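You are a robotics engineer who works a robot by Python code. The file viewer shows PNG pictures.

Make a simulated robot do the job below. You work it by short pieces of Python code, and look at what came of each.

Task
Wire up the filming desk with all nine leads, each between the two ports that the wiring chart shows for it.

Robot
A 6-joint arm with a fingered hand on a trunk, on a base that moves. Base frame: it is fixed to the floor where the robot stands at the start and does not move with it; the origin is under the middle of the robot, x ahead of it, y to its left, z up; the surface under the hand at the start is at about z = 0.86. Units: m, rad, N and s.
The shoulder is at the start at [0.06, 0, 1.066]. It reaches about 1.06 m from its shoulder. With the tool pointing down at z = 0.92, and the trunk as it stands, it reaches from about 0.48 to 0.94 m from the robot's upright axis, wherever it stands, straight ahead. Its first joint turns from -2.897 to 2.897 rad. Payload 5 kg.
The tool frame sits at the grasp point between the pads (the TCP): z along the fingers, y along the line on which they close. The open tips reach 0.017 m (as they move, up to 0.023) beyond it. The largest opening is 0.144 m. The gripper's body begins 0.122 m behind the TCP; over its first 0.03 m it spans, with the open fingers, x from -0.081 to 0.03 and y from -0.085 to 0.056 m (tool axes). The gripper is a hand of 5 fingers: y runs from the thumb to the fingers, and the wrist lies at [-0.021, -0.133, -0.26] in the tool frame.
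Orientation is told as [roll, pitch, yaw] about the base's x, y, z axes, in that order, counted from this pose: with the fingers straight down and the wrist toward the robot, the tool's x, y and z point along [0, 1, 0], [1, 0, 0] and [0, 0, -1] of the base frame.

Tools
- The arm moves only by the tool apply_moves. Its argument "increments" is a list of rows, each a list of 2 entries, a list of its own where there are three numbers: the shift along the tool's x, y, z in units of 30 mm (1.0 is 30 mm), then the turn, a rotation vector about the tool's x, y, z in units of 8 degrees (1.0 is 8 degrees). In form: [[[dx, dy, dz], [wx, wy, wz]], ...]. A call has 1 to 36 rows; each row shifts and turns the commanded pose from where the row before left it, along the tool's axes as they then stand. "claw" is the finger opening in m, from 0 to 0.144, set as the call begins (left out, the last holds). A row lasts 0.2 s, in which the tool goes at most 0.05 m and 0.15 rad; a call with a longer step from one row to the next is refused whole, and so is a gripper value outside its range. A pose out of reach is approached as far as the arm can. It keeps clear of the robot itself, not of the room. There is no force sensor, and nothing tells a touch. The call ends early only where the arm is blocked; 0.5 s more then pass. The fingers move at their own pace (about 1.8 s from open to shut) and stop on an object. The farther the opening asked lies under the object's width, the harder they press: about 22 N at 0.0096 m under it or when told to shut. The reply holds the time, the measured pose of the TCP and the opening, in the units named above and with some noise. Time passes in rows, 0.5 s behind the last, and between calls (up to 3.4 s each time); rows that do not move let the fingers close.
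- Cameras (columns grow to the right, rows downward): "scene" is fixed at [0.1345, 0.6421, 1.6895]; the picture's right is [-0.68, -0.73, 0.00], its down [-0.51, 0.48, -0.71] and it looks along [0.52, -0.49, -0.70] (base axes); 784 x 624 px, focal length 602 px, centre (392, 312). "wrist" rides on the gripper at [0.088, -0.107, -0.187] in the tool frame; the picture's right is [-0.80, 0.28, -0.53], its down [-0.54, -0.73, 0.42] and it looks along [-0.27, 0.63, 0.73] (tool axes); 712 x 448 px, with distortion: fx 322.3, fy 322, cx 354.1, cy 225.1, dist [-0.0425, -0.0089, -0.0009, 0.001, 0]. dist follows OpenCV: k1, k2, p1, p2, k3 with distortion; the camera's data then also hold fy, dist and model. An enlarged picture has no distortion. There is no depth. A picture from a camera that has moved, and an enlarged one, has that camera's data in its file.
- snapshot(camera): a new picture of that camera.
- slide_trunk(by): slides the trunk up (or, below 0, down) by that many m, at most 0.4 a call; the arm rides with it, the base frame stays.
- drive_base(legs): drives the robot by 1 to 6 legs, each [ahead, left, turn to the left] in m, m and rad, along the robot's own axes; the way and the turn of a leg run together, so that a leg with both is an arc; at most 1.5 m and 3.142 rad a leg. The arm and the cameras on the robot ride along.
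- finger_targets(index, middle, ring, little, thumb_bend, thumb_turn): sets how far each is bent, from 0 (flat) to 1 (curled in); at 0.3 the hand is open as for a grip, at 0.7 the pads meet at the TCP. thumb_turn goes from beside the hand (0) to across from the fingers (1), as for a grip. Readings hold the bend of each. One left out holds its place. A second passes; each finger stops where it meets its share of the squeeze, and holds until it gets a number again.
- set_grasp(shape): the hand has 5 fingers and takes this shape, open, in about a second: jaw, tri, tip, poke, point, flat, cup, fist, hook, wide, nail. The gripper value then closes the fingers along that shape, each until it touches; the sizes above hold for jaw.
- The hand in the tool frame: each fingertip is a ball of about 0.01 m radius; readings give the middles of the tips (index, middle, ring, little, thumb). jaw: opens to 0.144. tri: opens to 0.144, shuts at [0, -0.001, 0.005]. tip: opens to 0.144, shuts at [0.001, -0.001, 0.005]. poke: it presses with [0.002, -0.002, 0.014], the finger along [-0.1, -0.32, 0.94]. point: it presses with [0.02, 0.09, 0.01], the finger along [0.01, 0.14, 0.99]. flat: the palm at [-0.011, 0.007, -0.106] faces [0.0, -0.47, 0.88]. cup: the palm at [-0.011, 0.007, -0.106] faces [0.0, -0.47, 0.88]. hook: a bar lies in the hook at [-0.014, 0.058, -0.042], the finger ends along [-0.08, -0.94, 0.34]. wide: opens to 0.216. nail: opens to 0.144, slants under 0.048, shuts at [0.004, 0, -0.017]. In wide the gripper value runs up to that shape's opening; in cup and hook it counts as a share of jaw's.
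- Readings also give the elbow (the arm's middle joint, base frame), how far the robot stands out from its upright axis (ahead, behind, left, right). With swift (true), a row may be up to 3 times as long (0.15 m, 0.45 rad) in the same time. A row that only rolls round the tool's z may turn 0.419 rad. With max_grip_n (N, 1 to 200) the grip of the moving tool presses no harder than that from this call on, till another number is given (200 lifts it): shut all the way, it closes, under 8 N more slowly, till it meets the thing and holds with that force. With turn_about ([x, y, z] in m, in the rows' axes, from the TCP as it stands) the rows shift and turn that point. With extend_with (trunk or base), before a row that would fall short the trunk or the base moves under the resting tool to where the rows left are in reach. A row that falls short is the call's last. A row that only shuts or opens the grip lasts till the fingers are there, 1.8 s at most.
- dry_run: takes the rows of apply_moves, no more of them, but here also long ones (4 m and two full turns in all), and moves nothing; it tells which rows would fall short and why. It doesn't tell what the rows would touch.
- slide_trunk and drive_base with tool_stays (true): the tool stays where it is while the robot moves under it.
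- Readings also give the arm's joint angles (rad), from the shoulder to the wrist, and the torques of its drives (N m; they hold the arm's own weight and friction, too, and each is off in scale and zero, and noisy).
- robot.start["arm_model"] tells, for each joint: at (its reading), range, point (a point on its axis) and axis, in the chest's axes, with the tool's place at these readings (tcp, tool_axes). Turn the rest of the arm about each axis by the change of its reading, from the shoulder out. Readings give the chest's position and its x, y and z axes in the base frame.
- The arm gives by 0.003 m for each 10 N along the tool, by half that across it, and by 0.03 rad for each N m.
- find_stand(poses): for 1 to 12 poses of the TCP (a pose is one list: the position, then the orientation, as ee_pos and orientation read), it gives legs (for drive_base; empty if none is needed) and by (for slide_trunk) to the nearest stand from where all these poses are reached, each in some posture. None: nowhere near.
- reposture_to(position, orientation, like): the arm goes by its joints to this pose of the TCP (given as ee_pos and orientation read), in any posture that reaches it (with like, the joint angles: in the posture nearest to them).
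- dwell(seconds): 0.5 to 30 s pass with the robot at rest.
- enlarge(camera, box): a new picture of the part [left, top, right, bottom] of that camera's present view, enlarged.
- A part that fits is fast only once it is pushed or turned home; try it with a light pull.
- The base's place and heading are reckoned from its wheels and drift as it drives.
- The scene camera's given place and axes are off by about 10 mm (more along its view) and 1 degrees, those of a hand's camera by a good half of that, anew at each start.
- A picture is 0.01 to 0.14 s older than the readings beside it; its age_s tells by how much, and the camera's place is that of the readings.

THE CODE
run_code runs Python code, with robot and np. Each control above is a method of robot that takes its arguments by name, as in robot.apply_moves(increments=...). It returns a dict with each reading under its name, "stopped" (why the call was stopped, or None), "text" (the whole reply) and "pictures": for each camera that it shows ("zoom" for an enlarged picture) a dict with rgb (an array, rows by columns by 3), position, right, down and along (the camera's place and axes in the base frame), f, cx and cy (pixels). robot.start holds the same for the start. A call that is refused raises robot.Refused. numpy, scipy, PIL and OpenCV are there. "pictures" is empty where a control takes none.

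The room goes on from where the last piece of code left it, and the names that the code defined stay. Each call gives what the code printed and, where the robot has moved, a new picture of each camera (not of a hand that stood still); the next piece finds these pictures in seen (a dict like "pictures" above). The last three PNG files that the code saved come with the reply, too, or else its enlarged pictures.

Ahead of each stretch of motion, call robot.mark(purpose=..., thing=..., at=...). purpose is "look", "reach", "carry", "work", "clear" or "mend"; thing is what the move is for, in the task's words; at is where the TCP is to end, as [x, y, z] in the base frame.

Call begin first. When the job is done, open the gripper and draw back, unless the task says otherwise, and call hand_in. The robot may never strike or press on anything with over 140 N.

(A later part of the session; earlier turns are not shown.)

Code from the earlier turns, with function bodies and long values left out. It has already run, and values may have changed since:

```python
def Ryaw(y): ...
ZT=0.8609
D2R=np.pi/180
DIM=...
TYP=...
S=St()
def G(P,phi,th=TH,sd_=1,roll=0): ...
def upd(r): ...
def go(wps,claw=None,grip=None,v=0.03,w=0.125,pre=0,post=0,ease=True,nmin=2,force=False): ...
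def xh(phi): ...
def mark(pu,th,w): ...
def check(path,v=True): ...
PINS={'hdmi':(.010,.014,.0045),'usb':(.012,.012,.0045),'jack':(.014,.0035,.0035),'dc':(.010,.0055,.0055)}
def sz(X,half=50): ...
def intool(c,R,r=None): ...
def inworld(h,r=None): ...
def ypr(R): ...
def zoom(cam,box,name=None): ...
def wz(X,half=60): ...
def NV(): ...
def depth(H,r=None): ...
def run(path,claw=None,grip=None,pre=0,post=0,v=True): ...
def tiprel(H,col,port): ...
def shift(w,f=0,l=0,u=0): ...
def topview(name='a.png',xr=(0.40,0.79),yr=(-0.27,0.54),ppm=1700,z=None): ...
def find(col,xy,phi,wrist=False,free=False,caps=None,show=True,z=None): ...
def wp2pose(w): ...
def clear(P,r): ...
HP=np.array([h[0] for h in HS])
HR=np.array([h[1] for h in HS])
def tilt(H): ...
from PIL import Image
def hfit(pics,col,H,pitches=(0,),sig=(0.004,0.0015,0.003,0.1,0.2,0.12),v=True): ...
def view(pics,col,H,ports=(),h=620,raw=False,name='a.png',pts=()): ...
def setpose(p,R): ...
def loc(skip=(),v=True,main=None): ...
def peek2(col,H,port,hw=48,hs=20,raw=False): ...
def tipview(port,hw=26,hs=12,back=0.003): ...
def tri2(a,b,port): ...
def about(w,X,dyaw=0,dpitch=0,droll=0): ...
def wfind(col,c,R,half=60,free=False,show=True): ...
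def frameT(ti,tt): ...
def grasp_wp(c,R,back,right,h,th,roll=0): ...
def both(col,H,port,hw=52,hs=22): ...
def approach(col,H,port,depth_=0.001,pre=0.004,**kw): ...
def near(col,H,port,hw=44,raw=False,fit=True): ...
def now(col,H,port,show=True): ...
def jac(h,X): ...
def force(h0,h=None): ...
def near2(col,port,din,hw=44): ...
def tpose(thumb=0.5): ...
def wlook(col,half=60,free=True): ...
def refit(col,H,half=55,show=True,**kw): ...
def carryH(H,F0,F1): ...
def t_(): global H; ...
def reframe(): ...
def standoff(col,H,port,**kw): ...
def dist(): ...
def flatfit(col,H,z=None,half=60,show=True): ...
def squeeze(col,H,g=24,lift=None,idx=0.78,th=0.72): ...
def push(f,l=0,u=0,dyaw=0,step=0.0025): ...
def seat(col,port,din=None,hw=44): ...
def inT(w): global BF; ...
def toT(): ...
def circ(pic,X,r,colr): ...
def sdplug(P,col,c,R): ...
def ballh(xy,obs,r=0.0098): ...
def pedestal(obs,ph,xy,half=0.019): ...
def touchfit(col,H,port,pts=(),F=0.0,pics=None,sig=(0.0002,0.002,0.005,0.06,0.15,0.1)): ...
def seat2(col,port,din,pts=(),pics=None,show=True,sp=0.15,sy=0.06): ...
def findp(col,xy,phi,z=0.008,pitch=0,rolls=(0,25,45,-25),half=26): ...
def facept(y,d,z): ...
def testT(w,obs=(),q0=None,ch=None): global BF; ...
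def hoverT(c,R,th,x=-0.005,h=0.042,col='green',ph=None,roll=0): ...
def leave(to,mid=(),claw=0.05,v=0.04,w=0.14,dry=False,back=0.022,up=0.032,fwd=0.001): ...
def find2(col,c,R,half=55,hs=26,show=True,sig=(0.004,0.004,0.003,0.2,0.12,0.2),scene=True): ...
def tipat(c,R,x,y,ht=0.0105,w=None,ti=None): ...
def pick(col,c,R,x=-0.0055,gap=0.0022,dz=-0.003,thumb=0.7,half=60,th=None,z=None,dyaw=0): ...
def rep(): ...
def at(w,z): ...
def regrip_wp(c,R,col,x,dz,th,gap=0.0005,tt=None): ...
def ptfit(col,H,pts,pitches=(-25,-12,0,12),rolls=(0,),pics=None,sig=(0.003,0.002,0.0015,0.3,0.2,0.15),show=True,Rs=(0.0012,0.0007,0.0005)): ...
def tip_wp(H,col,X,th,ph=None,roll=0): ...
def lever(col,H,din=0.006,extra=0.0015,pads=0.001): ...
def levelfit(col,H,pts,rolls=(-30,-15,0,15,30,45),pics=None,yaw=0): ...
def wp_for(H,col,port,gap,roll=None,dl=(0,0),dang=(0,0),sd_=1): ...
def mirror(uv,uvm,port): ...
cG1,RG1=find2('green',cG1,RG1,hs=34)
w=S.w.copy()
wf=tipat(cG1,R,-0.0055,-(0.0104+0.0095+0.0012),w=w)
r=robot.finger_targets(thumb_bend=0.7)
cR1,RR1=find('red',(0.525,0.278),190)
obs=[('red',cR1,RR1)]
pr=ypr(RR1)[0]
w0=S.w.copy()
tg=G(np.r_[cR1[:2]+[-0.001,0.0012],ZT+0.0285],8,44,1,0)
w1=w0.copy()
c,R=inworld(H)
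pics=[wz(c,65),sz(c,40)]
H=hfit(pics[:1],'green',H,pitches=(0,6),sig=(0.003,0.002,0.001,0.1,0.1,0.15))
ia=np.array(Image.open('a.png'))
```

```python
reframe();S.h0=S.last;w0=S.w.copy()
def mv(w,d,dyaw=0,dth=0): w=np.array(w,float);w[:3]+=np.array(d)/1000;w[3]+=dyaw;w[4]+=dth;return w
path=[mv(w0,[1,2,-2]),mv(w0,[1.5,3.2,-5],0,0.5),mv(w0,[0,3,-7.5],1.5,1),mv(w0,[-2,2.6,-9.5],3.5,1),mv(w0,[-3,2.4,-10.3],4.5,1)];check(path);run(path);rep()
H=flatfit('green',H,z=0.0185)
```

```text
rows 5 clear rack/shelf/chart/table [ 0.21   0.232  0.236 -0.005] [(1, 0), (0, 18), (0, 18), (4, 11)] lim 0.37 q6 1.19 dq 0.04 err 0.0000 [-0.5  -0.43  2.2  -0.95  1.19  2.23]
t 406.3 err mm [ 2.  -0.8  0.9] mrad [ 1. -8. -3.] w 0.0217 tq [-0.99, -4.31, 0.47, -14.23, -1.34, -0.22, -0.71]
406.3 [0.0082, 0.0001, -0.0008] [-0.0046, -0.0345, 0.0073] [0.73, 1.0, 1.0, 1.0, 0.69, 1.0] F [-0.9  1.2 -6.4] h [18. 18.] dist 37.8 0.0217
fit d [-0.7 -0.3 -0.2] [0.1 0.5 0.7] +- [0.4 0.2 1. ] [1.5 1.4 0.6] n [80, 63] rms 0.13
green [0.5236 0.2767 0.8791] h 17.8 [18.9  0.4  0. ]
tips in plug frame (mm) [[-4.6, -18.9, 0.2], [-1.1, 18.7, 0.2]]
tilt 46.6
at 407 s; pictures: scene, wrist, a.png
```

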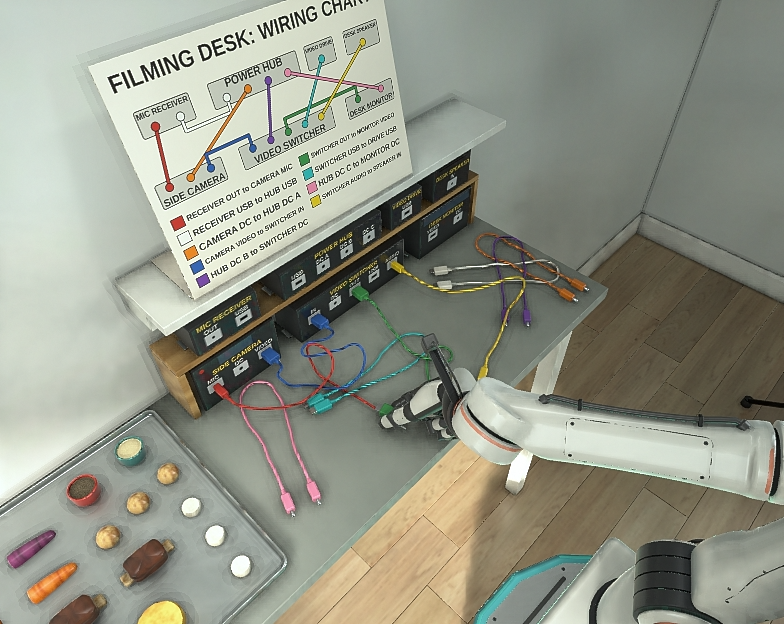

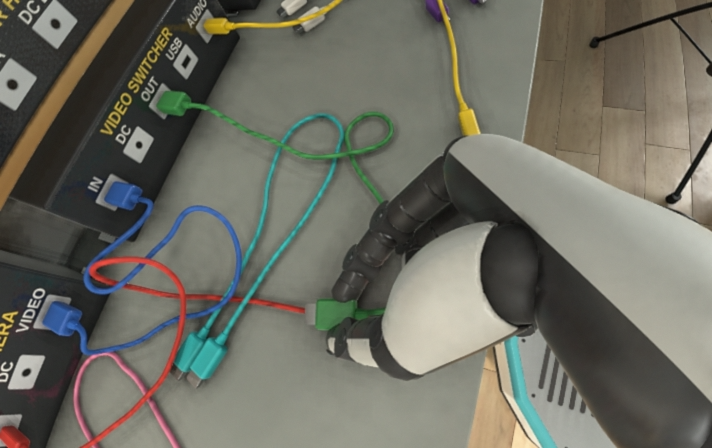

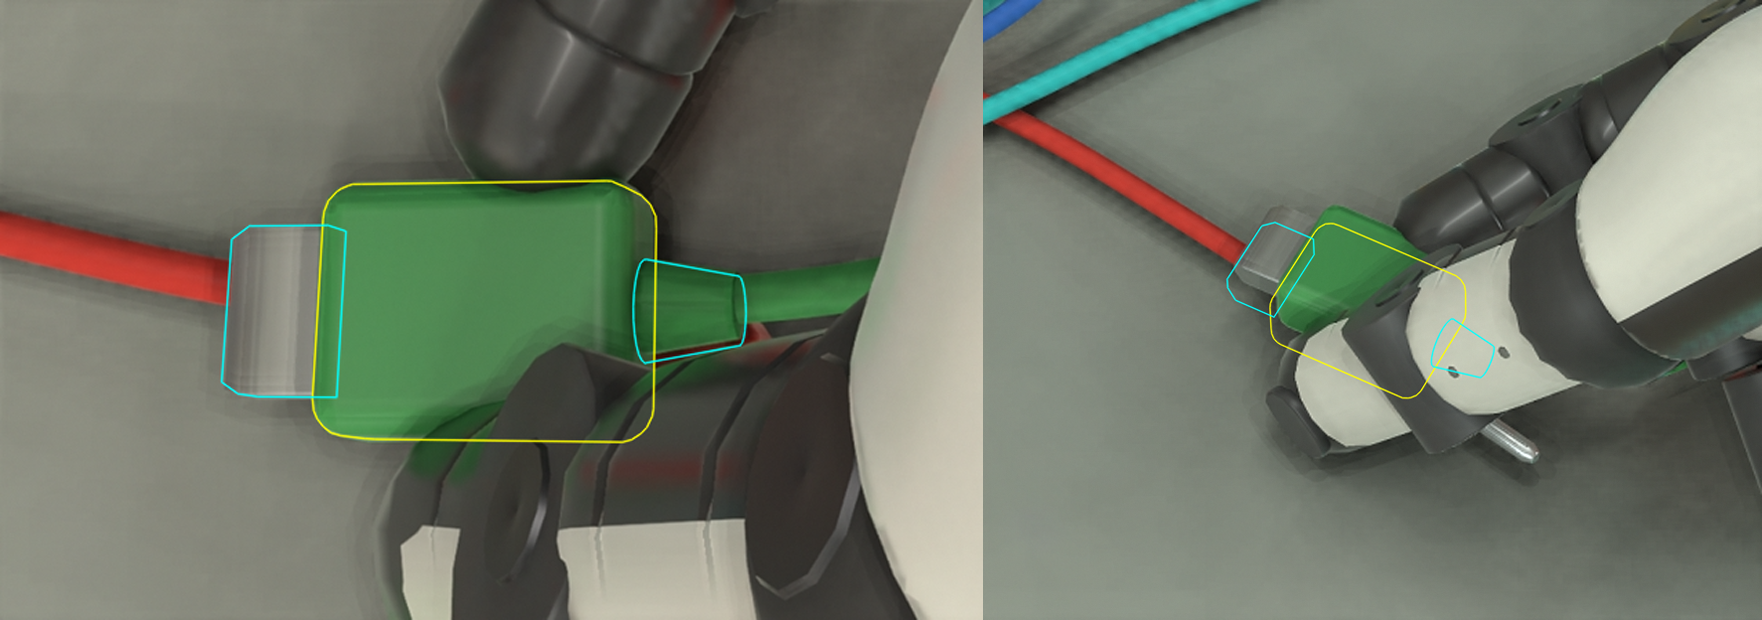

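```python
def squeeze(col,H,g=24,lift=(0,0,12),th=0.76,**kw):
    r=run([mv(S.w,np.array(lift)*0.5),mv(S.w,lift)],grip=g);F0=r['fingertips'];rep()
    r=robot.finger_targets(thumb_bend=th);upd(r);rep()
    H=carryH(H,F0,r['fingertips']);c,R=inworld(H);pics=[wz(c,55),sz(c,28)]
    H=hfit(pics[:kw.get('n',1)],col,H,pitches=(-3,3),sig=(0.002,0.002,0.001,0.2,0.08,0.12));view(pics,col,H);return H
H=squeeze('green',H,th=0.73,n=2)
```

```text
t 407.9 err mm [ 3.4 -2.6 -1.2] mrad [-7. -3. -2.] w 0.0149 tq [-0.71, -7.61, 0.56, -17.9, -2.19, -1.16, -0.24]
407.9 [0.0084, 0.0095, 0.0035] [-0.0051, -0.0178, 0.0048] [0.71, 1.0, 1.0, 1.0, 0.7, 1.0] F [0.6 0.6 0. ] h [21.5 22.7] dist 30.5 0.0149
408.9 [0.0089, 0.0158, 0.0053] [0.0009, -0.0139, 0.004] [0.67, 1.0, 1.0, 1.0, 0.69, 1.0] F [0.4 1.  0.5] h [18.  25.3] dist 30.8 0.0149
starts [(0.52, [19.6, 7.0, 21.5]), (0.51, [18.7, 8.5, 20.0])]
plug [0.5303 0.26   0.8864] [19.6  7.  21.5] tilt in hand 52.8
tips in plug frame (mm) [[-2.4, -18.2, -0.9], [-3.7, 12.3, -5.2]]
at 409 s; pictures: scene, wrist, a.png
```

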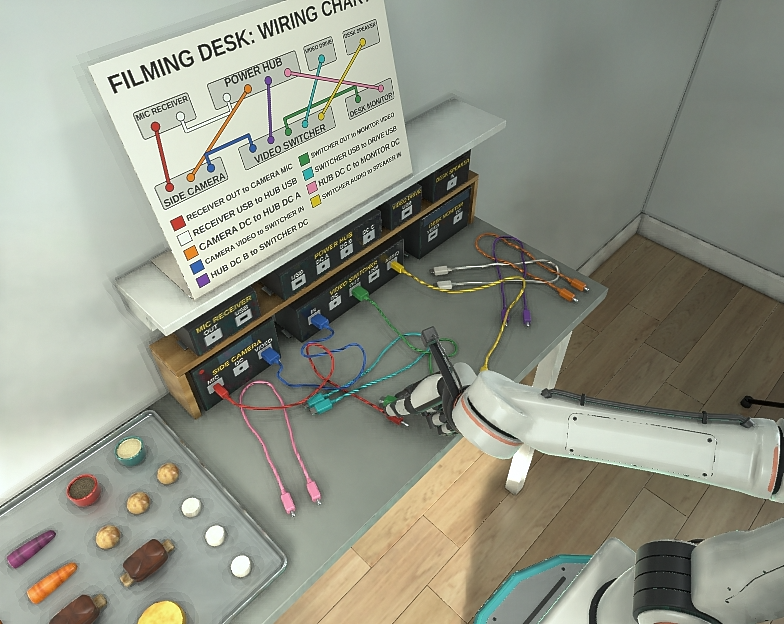

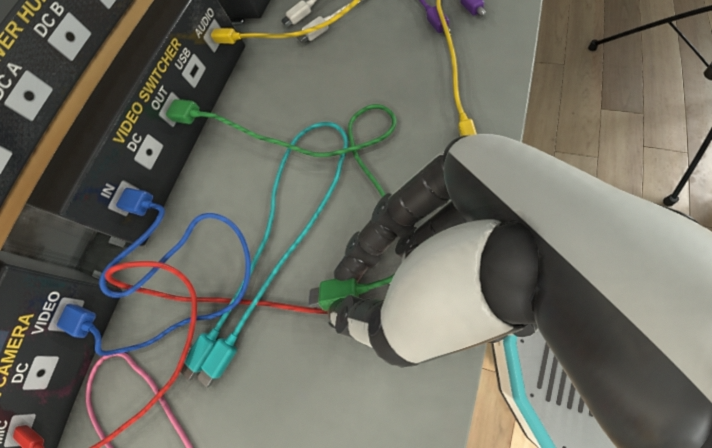

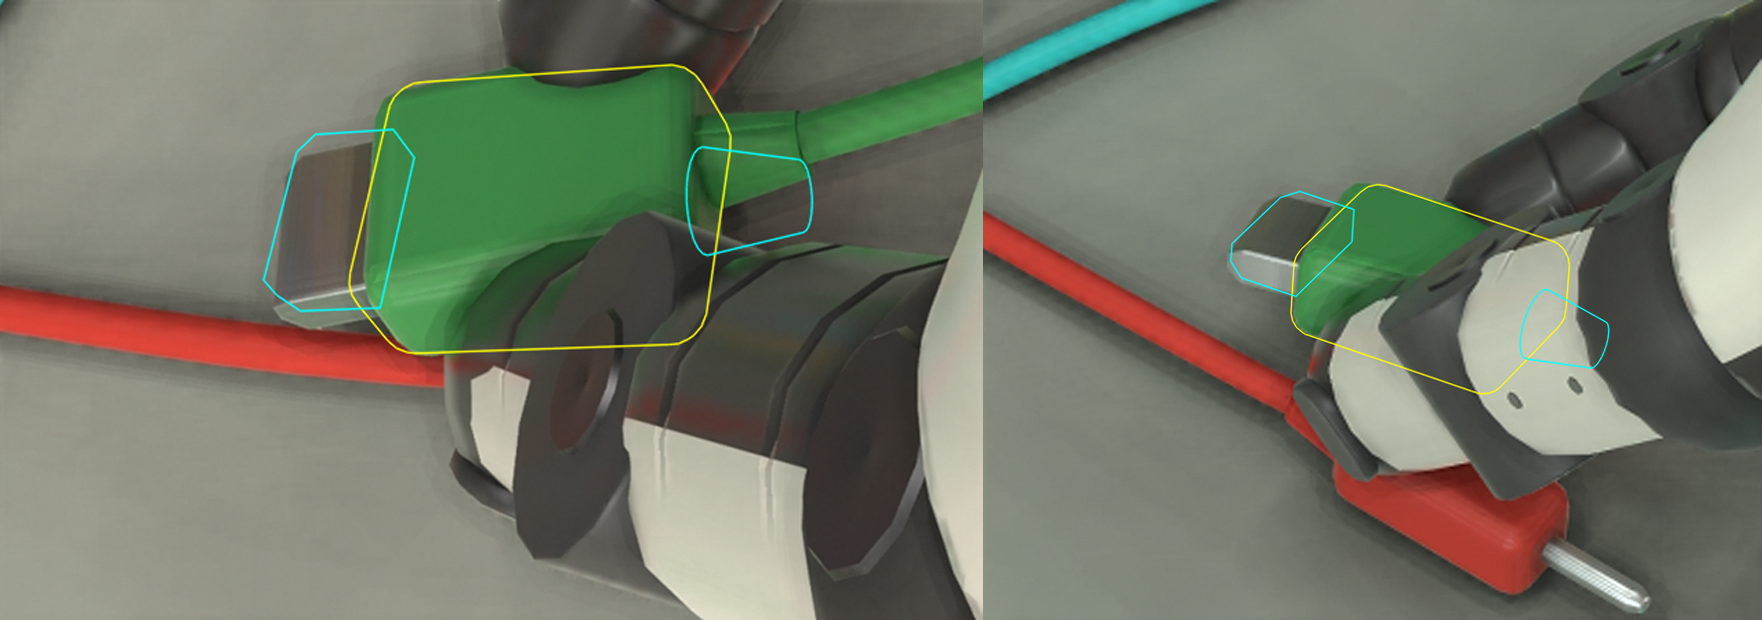

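```python
c,R=inworld(H);R=Ryaw(8*D2R)@R;H1_=intool(c,R)
H=ptfit('green',H1_,[((-22,0,0),(801,137)),((21.8,7,2.25),(296,295)),((21.8,-7,2.25),(320,153)),((21.8,7,-2.25),(305,328)),((21.8,7,2.25),(1246,250)),((21.8,-7,2.25),(1297,198))],pitches=(-6,0),rolls=(0,10),sig=(0.003,0.003,0.002,0.3,0.15,0.2))
reframe();ws=wp_for(H,'green','mon_vid',0.012);print(S.w,ws);p,R=wp2pose(wp_for(H,'green','mon_vid',-0.012));print(clear(p+HP@R.T,HR).min(0).round(3),clear(p+HP@R.T,HR).argmin(0))
```

```text
[(0.31, np.float64(56.2), 4.4), (0.31, np.float64(56.2), 4.4), (0.31, np.float64(56.3), 4.4), (0.31, np.float64(56.3), 4.4)]
plug [0.5296 0.2585 0.8888] [26.7 10.5 26.4] tilt 56.2
tips in plug frame (mm) [[-2.1, -18.0, -2.3], [-0.3, 12.1, -8.6]]
[ 0.5243  0.2599  0.8843 20.5926 45.5959  1.     14.1676] [  0.7274  -0.0787   0.9019  -1.1549  58.0217   1.     -11.7541]
[-0.001  0.058  0.072  0.009] [ 1 18 18 13]
at 409 s; pictures: a.png
```

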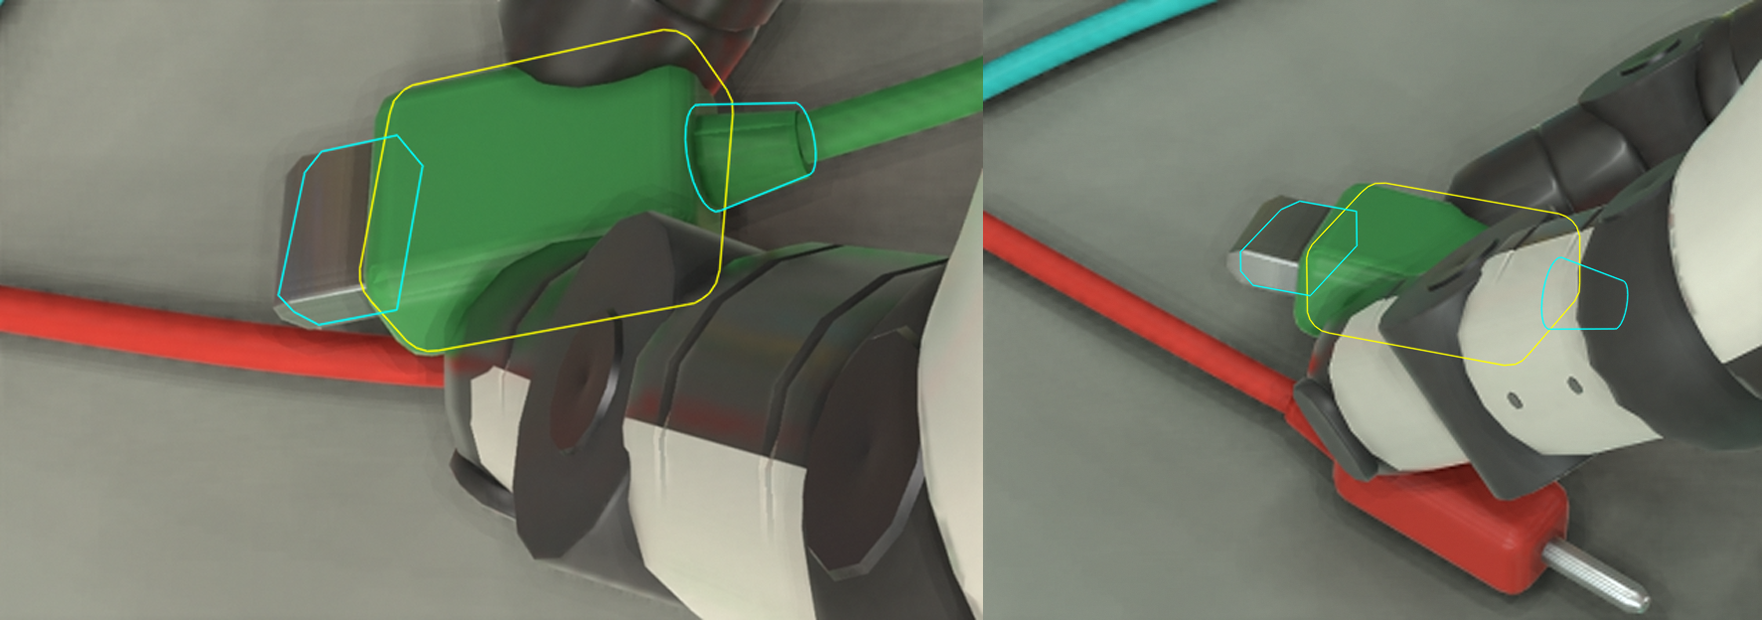

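```python
topview('b.png')
c,R=inworld(H);print(c,ypr(R),tilt(H));depth(H);print(S.w,S.last['joint angles'],S.last['chest position'])
view([wz(c,55),sz(c,30)],'green',H)
Image.fromarray(zoom('scene',[0,0,784,624])['rgb']).save('c.png')
print(DIM,PINS,TYP,S.thing)
```

```text
[0.5296 0.2585 0.8888] [26.7 10.5 26.4] 57.29298677338051
tips in plug frame (mm) [[-2.1, -18.0, -2.3], [-0.3, 12.1, -8.6]]
[ 0.5243  0.2599  0.8843 20.5926 45.5959  1.     14.1676] [-0.487, -0.428, 0.0, 2.175, -0.946, 1.211, 2.199] [0.0011, 0.148, 0.7964]
{'hdmi': (0.028, 0.0208, 0.012, 0.003), 'usb': (0.028, 0.016, 0.012, 0.003), 'jack': (0.028, 0.0122, 0.0125, 0.003), 'dc': (0.028, 0.013, 0.0132, 0.003)} {'hdmi': (0.0093, 0.014, 0.0045), 'usb': (0.0095, 0.012, 0.0045), 'jack': (0.014, 0.0035, 0.0035), 'dc': (0.01, 0.0055, 0.0055)} {'green': 'hdmi', 'blue': 'hdmi', 'teal': 'usb', 'white': 'usb', 'red': 'jack', 'yellow': 'jack', 'pink': 'dc', 'purple': 'dc', 'orange': 'dc'} green lead
at 409 s; pictures: b.png, a.png, c.png
```

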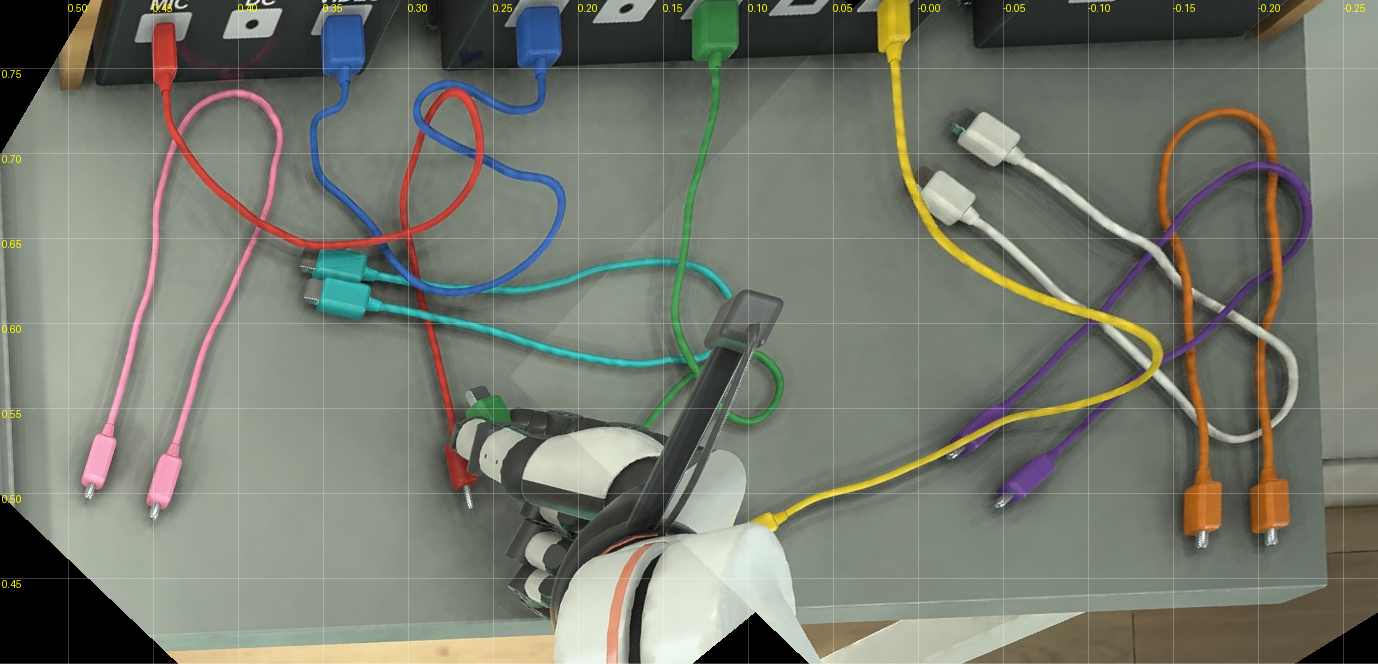

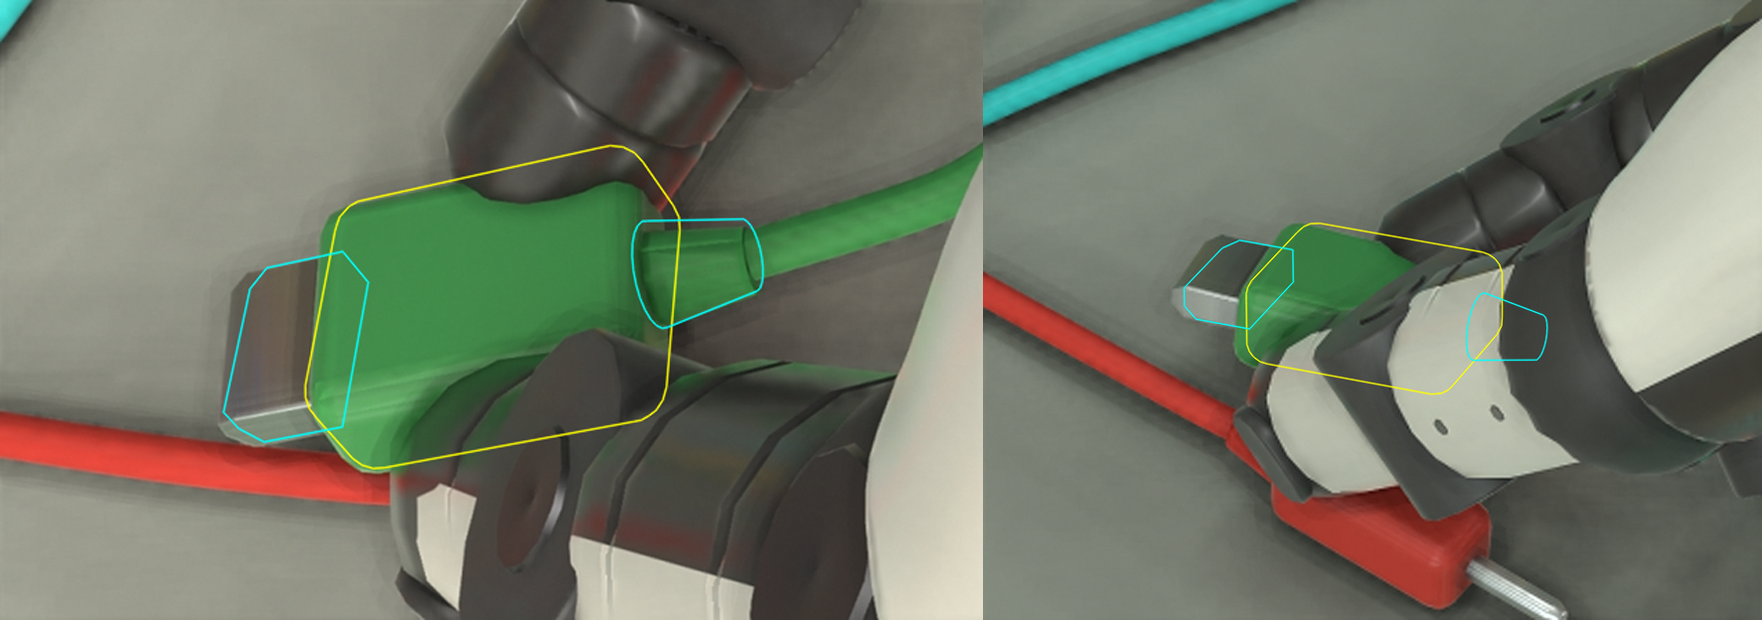

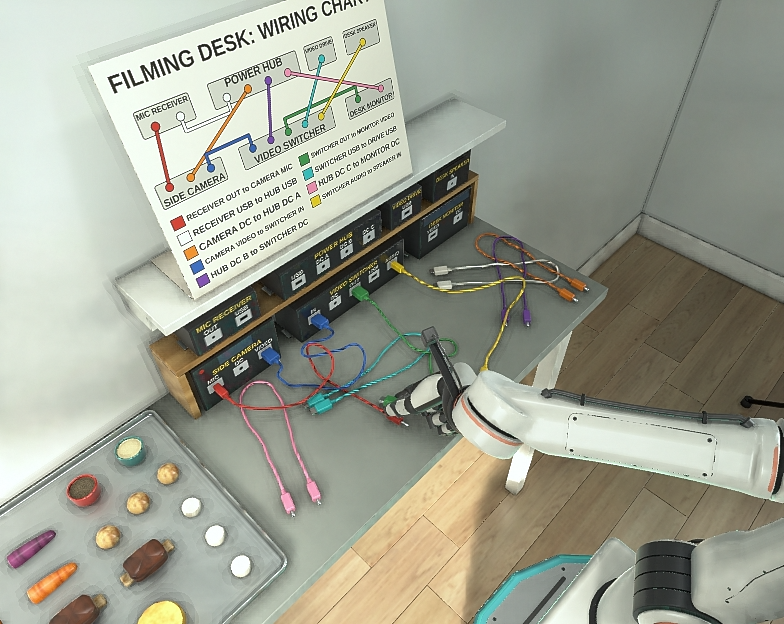

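```python
c,R=inworld(H);view([wz(c,50),sz(c+R@np.array([0.008,0,0]),18)],'green',H,raw=True,h=700)
```

```text
at 409 s; pictures: a.png
```

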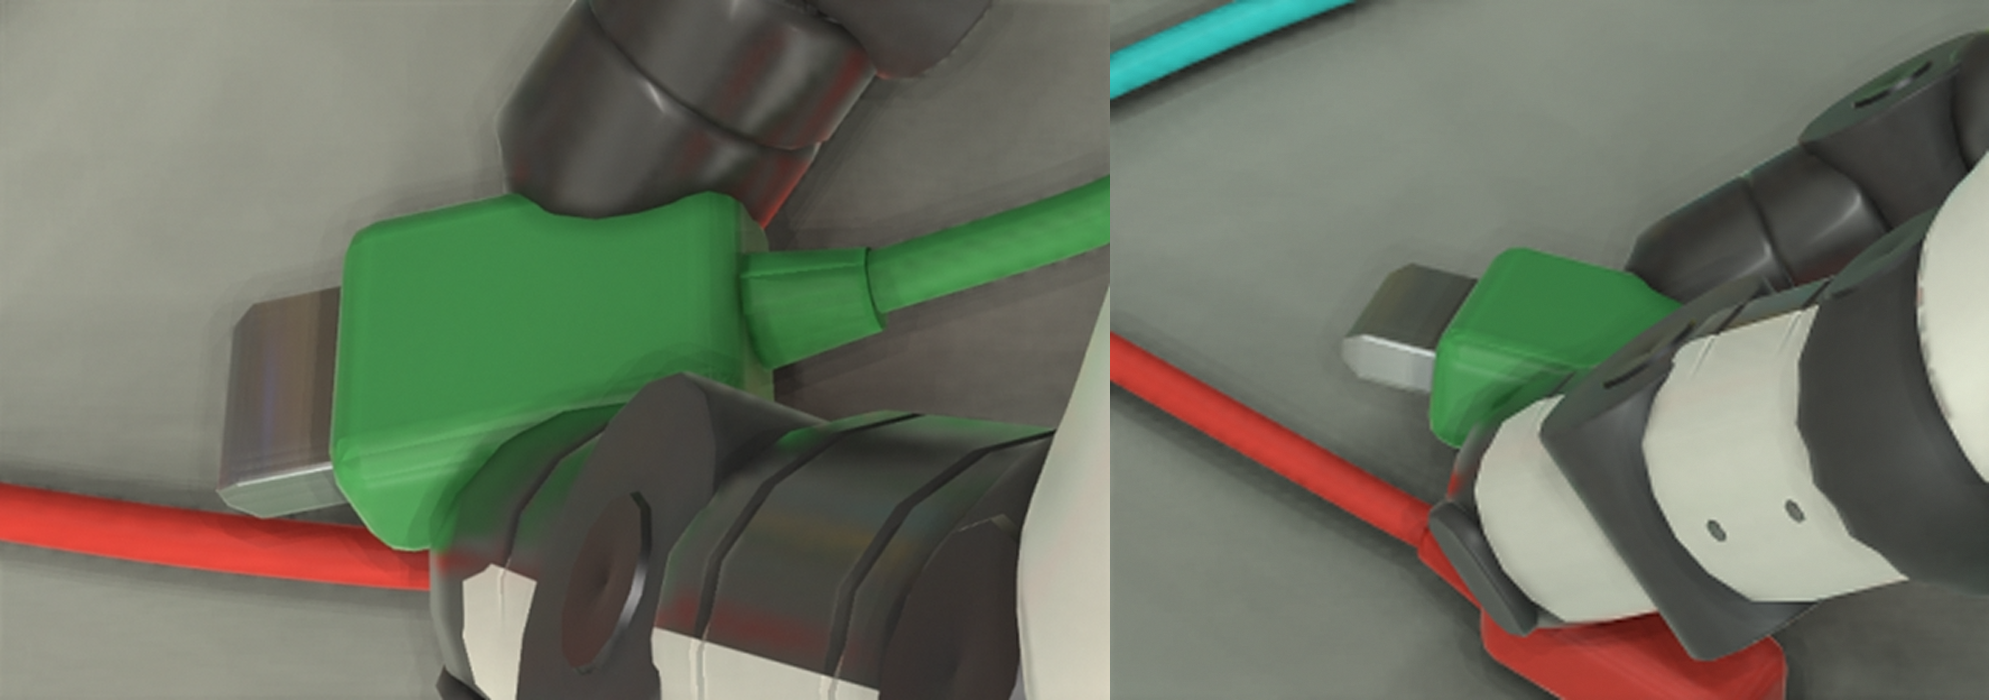

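```python
pw=[((-22,0,0),(875,288)),((21.8,7,2.25),(238,484)),((21.8,-7,2.25),(252,306)),((21.8,7,-2.25),(262,516))]
ps_=[((21.8,7,2.25),(1362,337)),((21.8,-7,2.25),(1414,265)),((21.8,7,-2.25),(1360,375))]
pics=S.pics
H1=ptfit('green',H,pw,pitches=(-20,-10,0,10),pics=pics[:1],show=False,sig=(0.003,0.003,0.003,0.3,0.2,0.2))
H2=ptfit('green',H,pw+ps_,pitches=(-20,-10,0,10),pics=pics,show=False,sig=(0.003,0.003,0.003,0.3,0.2,0.2))
d_=S.disp
view(pics,'green',H1,name='b.png');view(pics,'green',H2);print(wp_for(H1,'green','mon_vid',0.012),wp_for(H2,'green','mon_vid',0.012))
```

```text
[(0.73, np.float64(50.3), 1.3), (0.7, np.float64(50.4), 1.4), (0.69, np.float64(50.5), 1.4), (0.67, np.float64(50.6), 1.4)]
plug [0.5317 0.2584 0.8824] [28.   2.9 22.7] tilt 50.3
tips in plug frame (mm) [[-5.9, -14.2, 2.1], [-2.4, 16.1, -2.4]]
[(0.6, np.float64(51.0), 3.8), (0.6, np.float64(51.1), 3.8), (0.59, np.float64(51.1), 3.8), (0.59, np.float64(51.1), 3.8)]
plug [0.5306 0.2586 0.8859] [27.8  3.7 24.4] tilt 51.0
tips in plug frame (mm) [[-4.7, -16.2, -0.4], [-1.4, 13.9, -5.8]]
[ 0.7243 -0.0749  0.9072 -4.3014 51.2742  1.     -8.4432] [  0.7255  -0.0769   0.9043  -3.9031  52.147    1.     -10.1032]
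at 409 s; pictures: b.png, a.png
```

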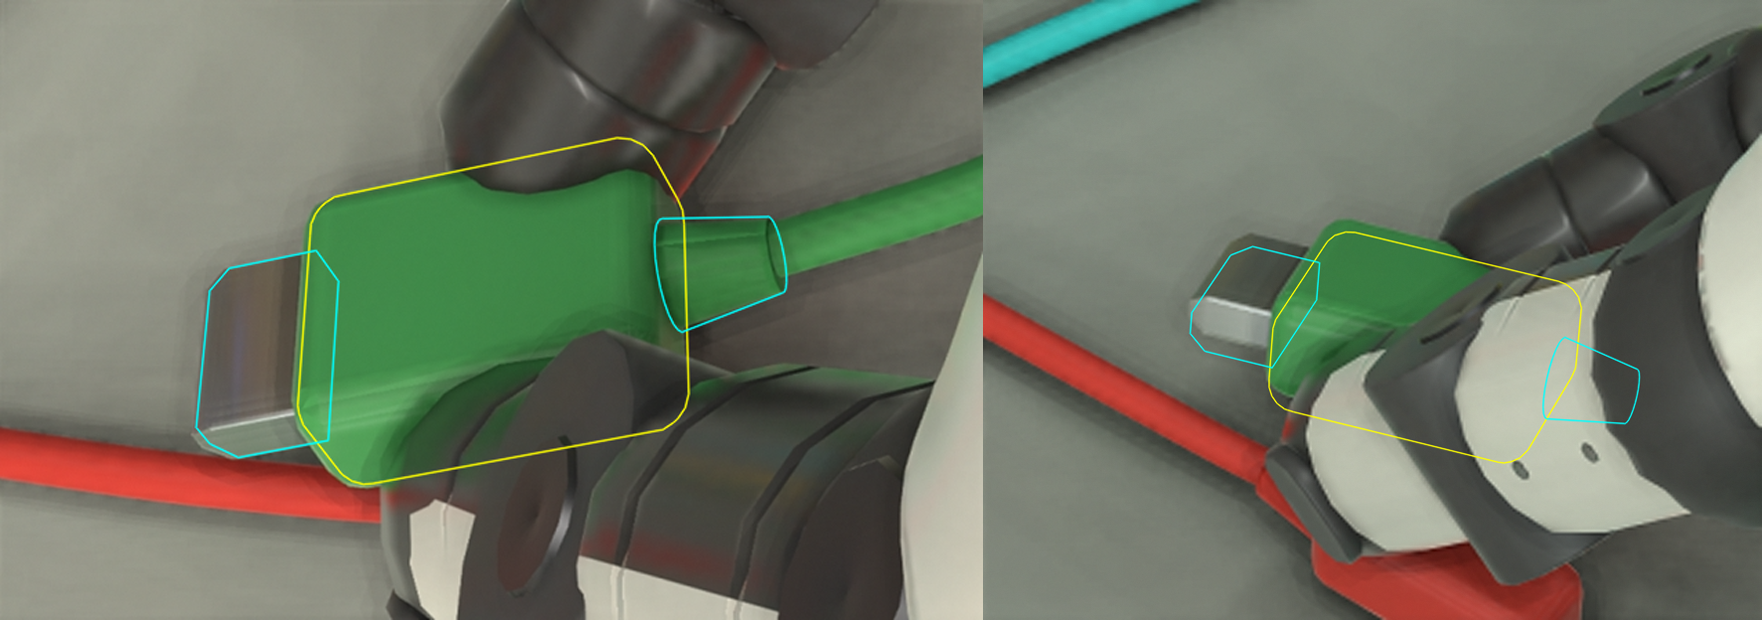

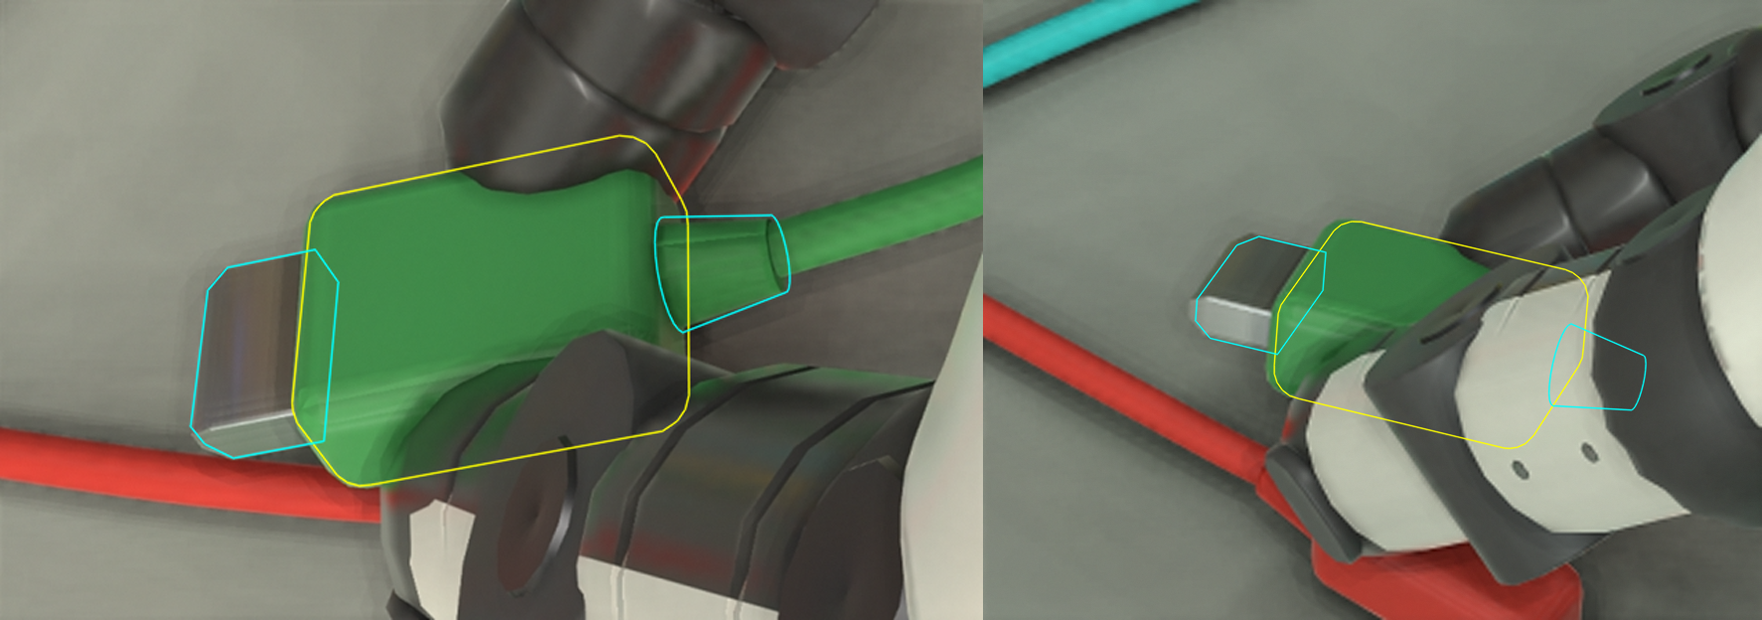

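```python
H=((H1[0]+H2[0])/2,H1[1]);depth(H)
w=wp_for(H,'green','mon_vid',0.013);mark('carry','green lead',w)
w1=mv(S.w,[8,-20,42],dyaw=-3);w1[6]=10
w2=G([0.60,0.08,ZT+0.095],5,50,1,0);w3=shift(w,-0.035,0.015,0.018)
r=go([w1,w2,w3,w],v=0.04);rep()
loc(main='mon_vid');c,R=inworld(H);print(tiprel(H,'green','mon_vid'));view([wz(c+0.008*NV(),58),sz(c+0.008*NV(),22)],'green',H,['mon_vid'],h=700)
```

```text
tips in plug frame (mm) [[-5.4, -15.2, 0.7], [-1.8, 15.1, -3.9]]
rows 13 clear rack/shelf/chart/table [0.026 0.051 0.06  0.023] [(12, 1), (12, 18), (12, 18), (12, 13)] lim 0.43 q6 1.02 dq 0.09 err 0.0000 [ 0.08  0.12  1.77 -1.41  1.02  2.44]
t 412.6 err mm [ 0.4 -2.  -0.4] mrad [-2. -2. -4.] w 0.0149 tq [-0.86, -21.07, 0.69, -18.15, -2.72, -0.67, -0.33]
412.6 [0.0087, 0.0155, 0.0052] [0.0037, -0.0126, 0.0039] [0.67, 1.0, 1.0, 1.0, 0.69, 1.0] F [-13.7   9.4  11.3] h [46.4 44.1] dist 28.6 0.0149
loc d [1.2 0.2 0.3] [ 2.  1. -2.] +- [0.2 0.2 0.3] {'drv_usb': 0.03, 'spk_in': 0.03, 'mon_vid': 0.01, 'mon_dc': 0.05}
(array([-11.5 ,  -2.01,  -0.04]), array([ 2.1, -0.1, -0. ]))
at 413 s; pictures: scene, wrist, a.png
```

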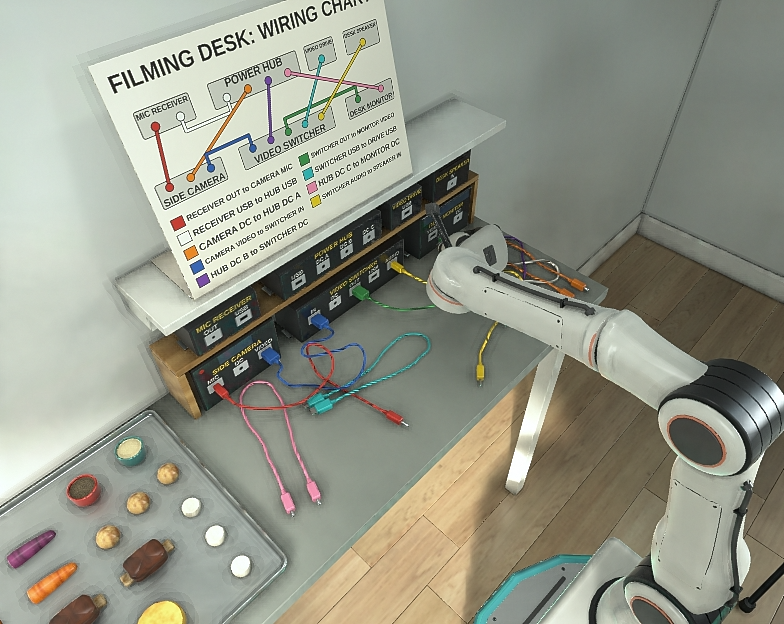

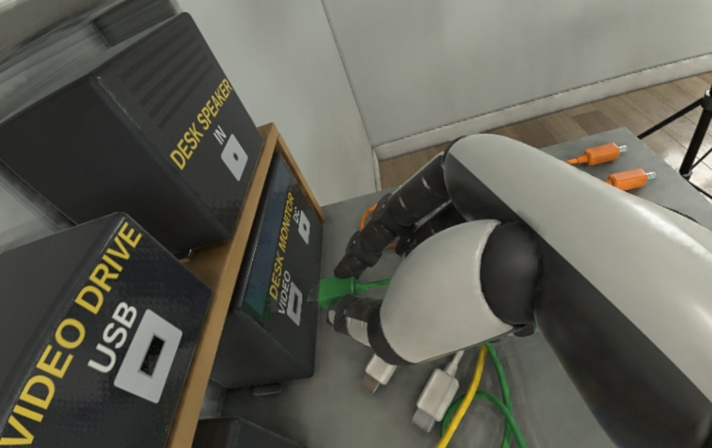

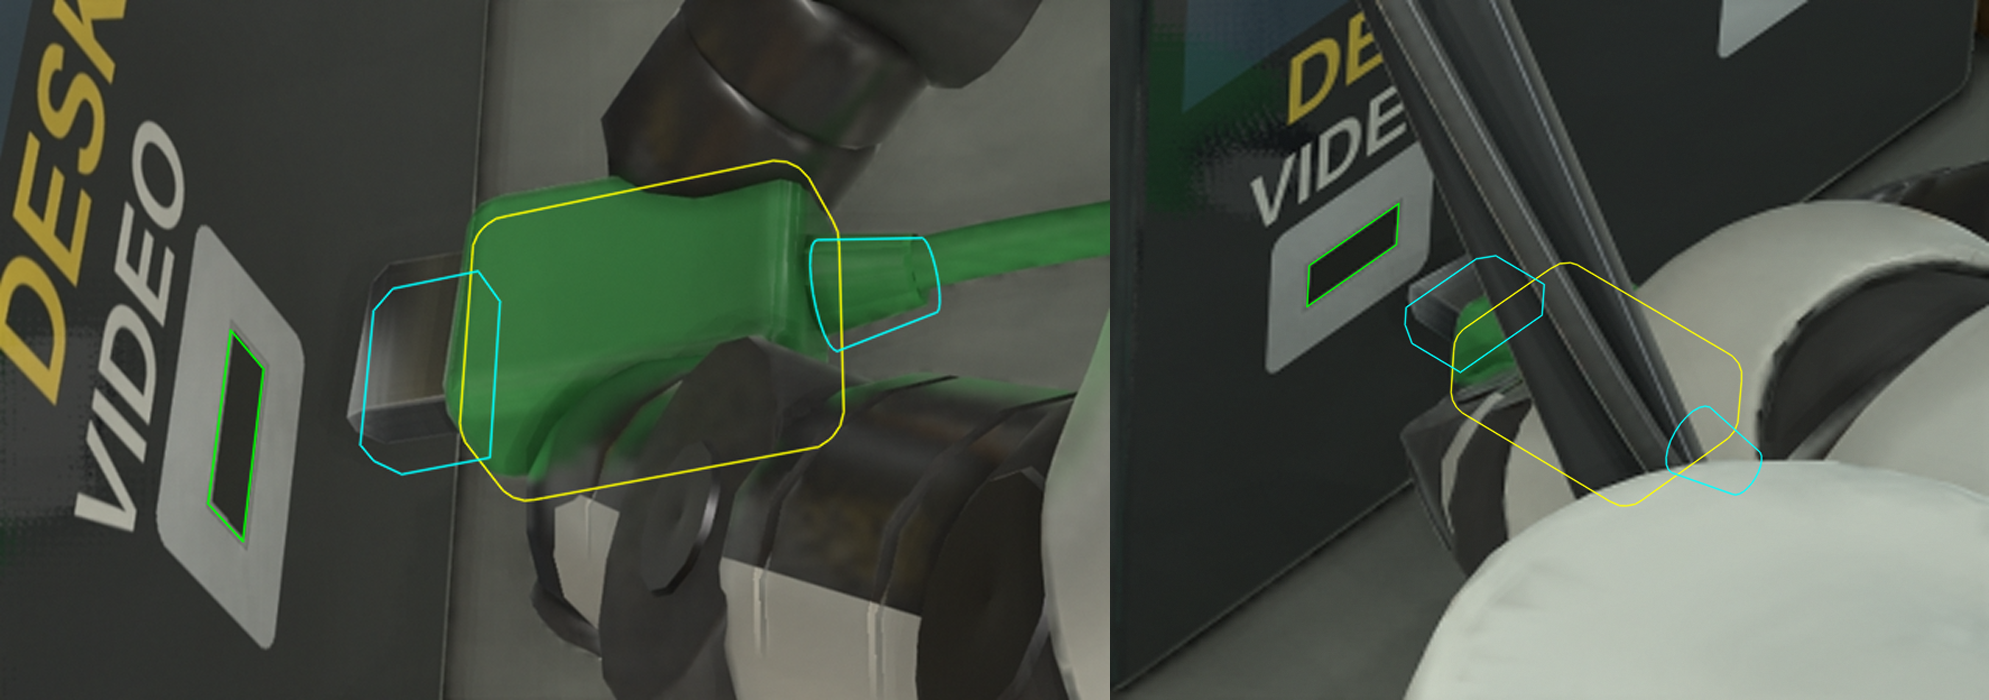

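```python
pw=[((-22,0,0),(918,267)),((21.8,7,2.25),(362,402)),((21.8,-7,2.25),(388,265)),((21.8,7,-2.25),(385,443))]
ps_=[((21.8,7,2.25),(1416,290))]
pics=S.pics
H1=ptfit('green',H,pw,pitches=(-10,0,10),pics=pics[:1],show=False,sig=(0.003,0.003,0.003,0.3,0.2,0.2));print(tiprel(H1,'green','mon_vid'))
H2=ptfit('green',H,pw+ps_,pitches=(-10,0,10),pics=pics,show=False,sig=(0.003,0.003,0.003,0.3,0.2,0.2));print(tiprel(H2,'green','mon_vid'))
view(pics,'green',H1,['mon_vid'],name='b.png',h=700);view(pics,'green',H2,['mon_vid'],h=700)
Image.fromarray(sz(inworld(H2)[0]+0.02*NV(),10)['rgb']).save('c.png')
```

```text
[(0.52, np.float64(48.9), 1.5), (0.52, np.float64(49.0), 1.6), (0.52, np.float64(49.1), 1.6)]
plug [ 0.7306 -0.0807  0.9053] [ 0.6 -1.6  7.1] tilt 48.9
tips in plug frame (mm) [[-6.6, -11.2, 4.2], [-2.5, 16.4, -1.6]]
(array([-10.1 ,  -5.94,  -1.38]), array([ 0.6, -1.6,  7.1]))
[(0.36, np.float64(50.9), 3.4), (0.36, np.float64(51.0), 3.4), (0.36, np.float64(51.0), 3.4)]
plug [ 0.7299 -0.0792  0.9075] [-0.5  0.2  5.6] tilt 50.9
tips in plug frame (mm) [[-5.6, -13.3, 1.7], [-2.1, 14.7, -3.3]]
(array([-10.79,  -4.8 ,   0.04]), array([-0.5,  0.2,  5.6]))
at 413 s; pictures: b.png, a.png, c.png
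```

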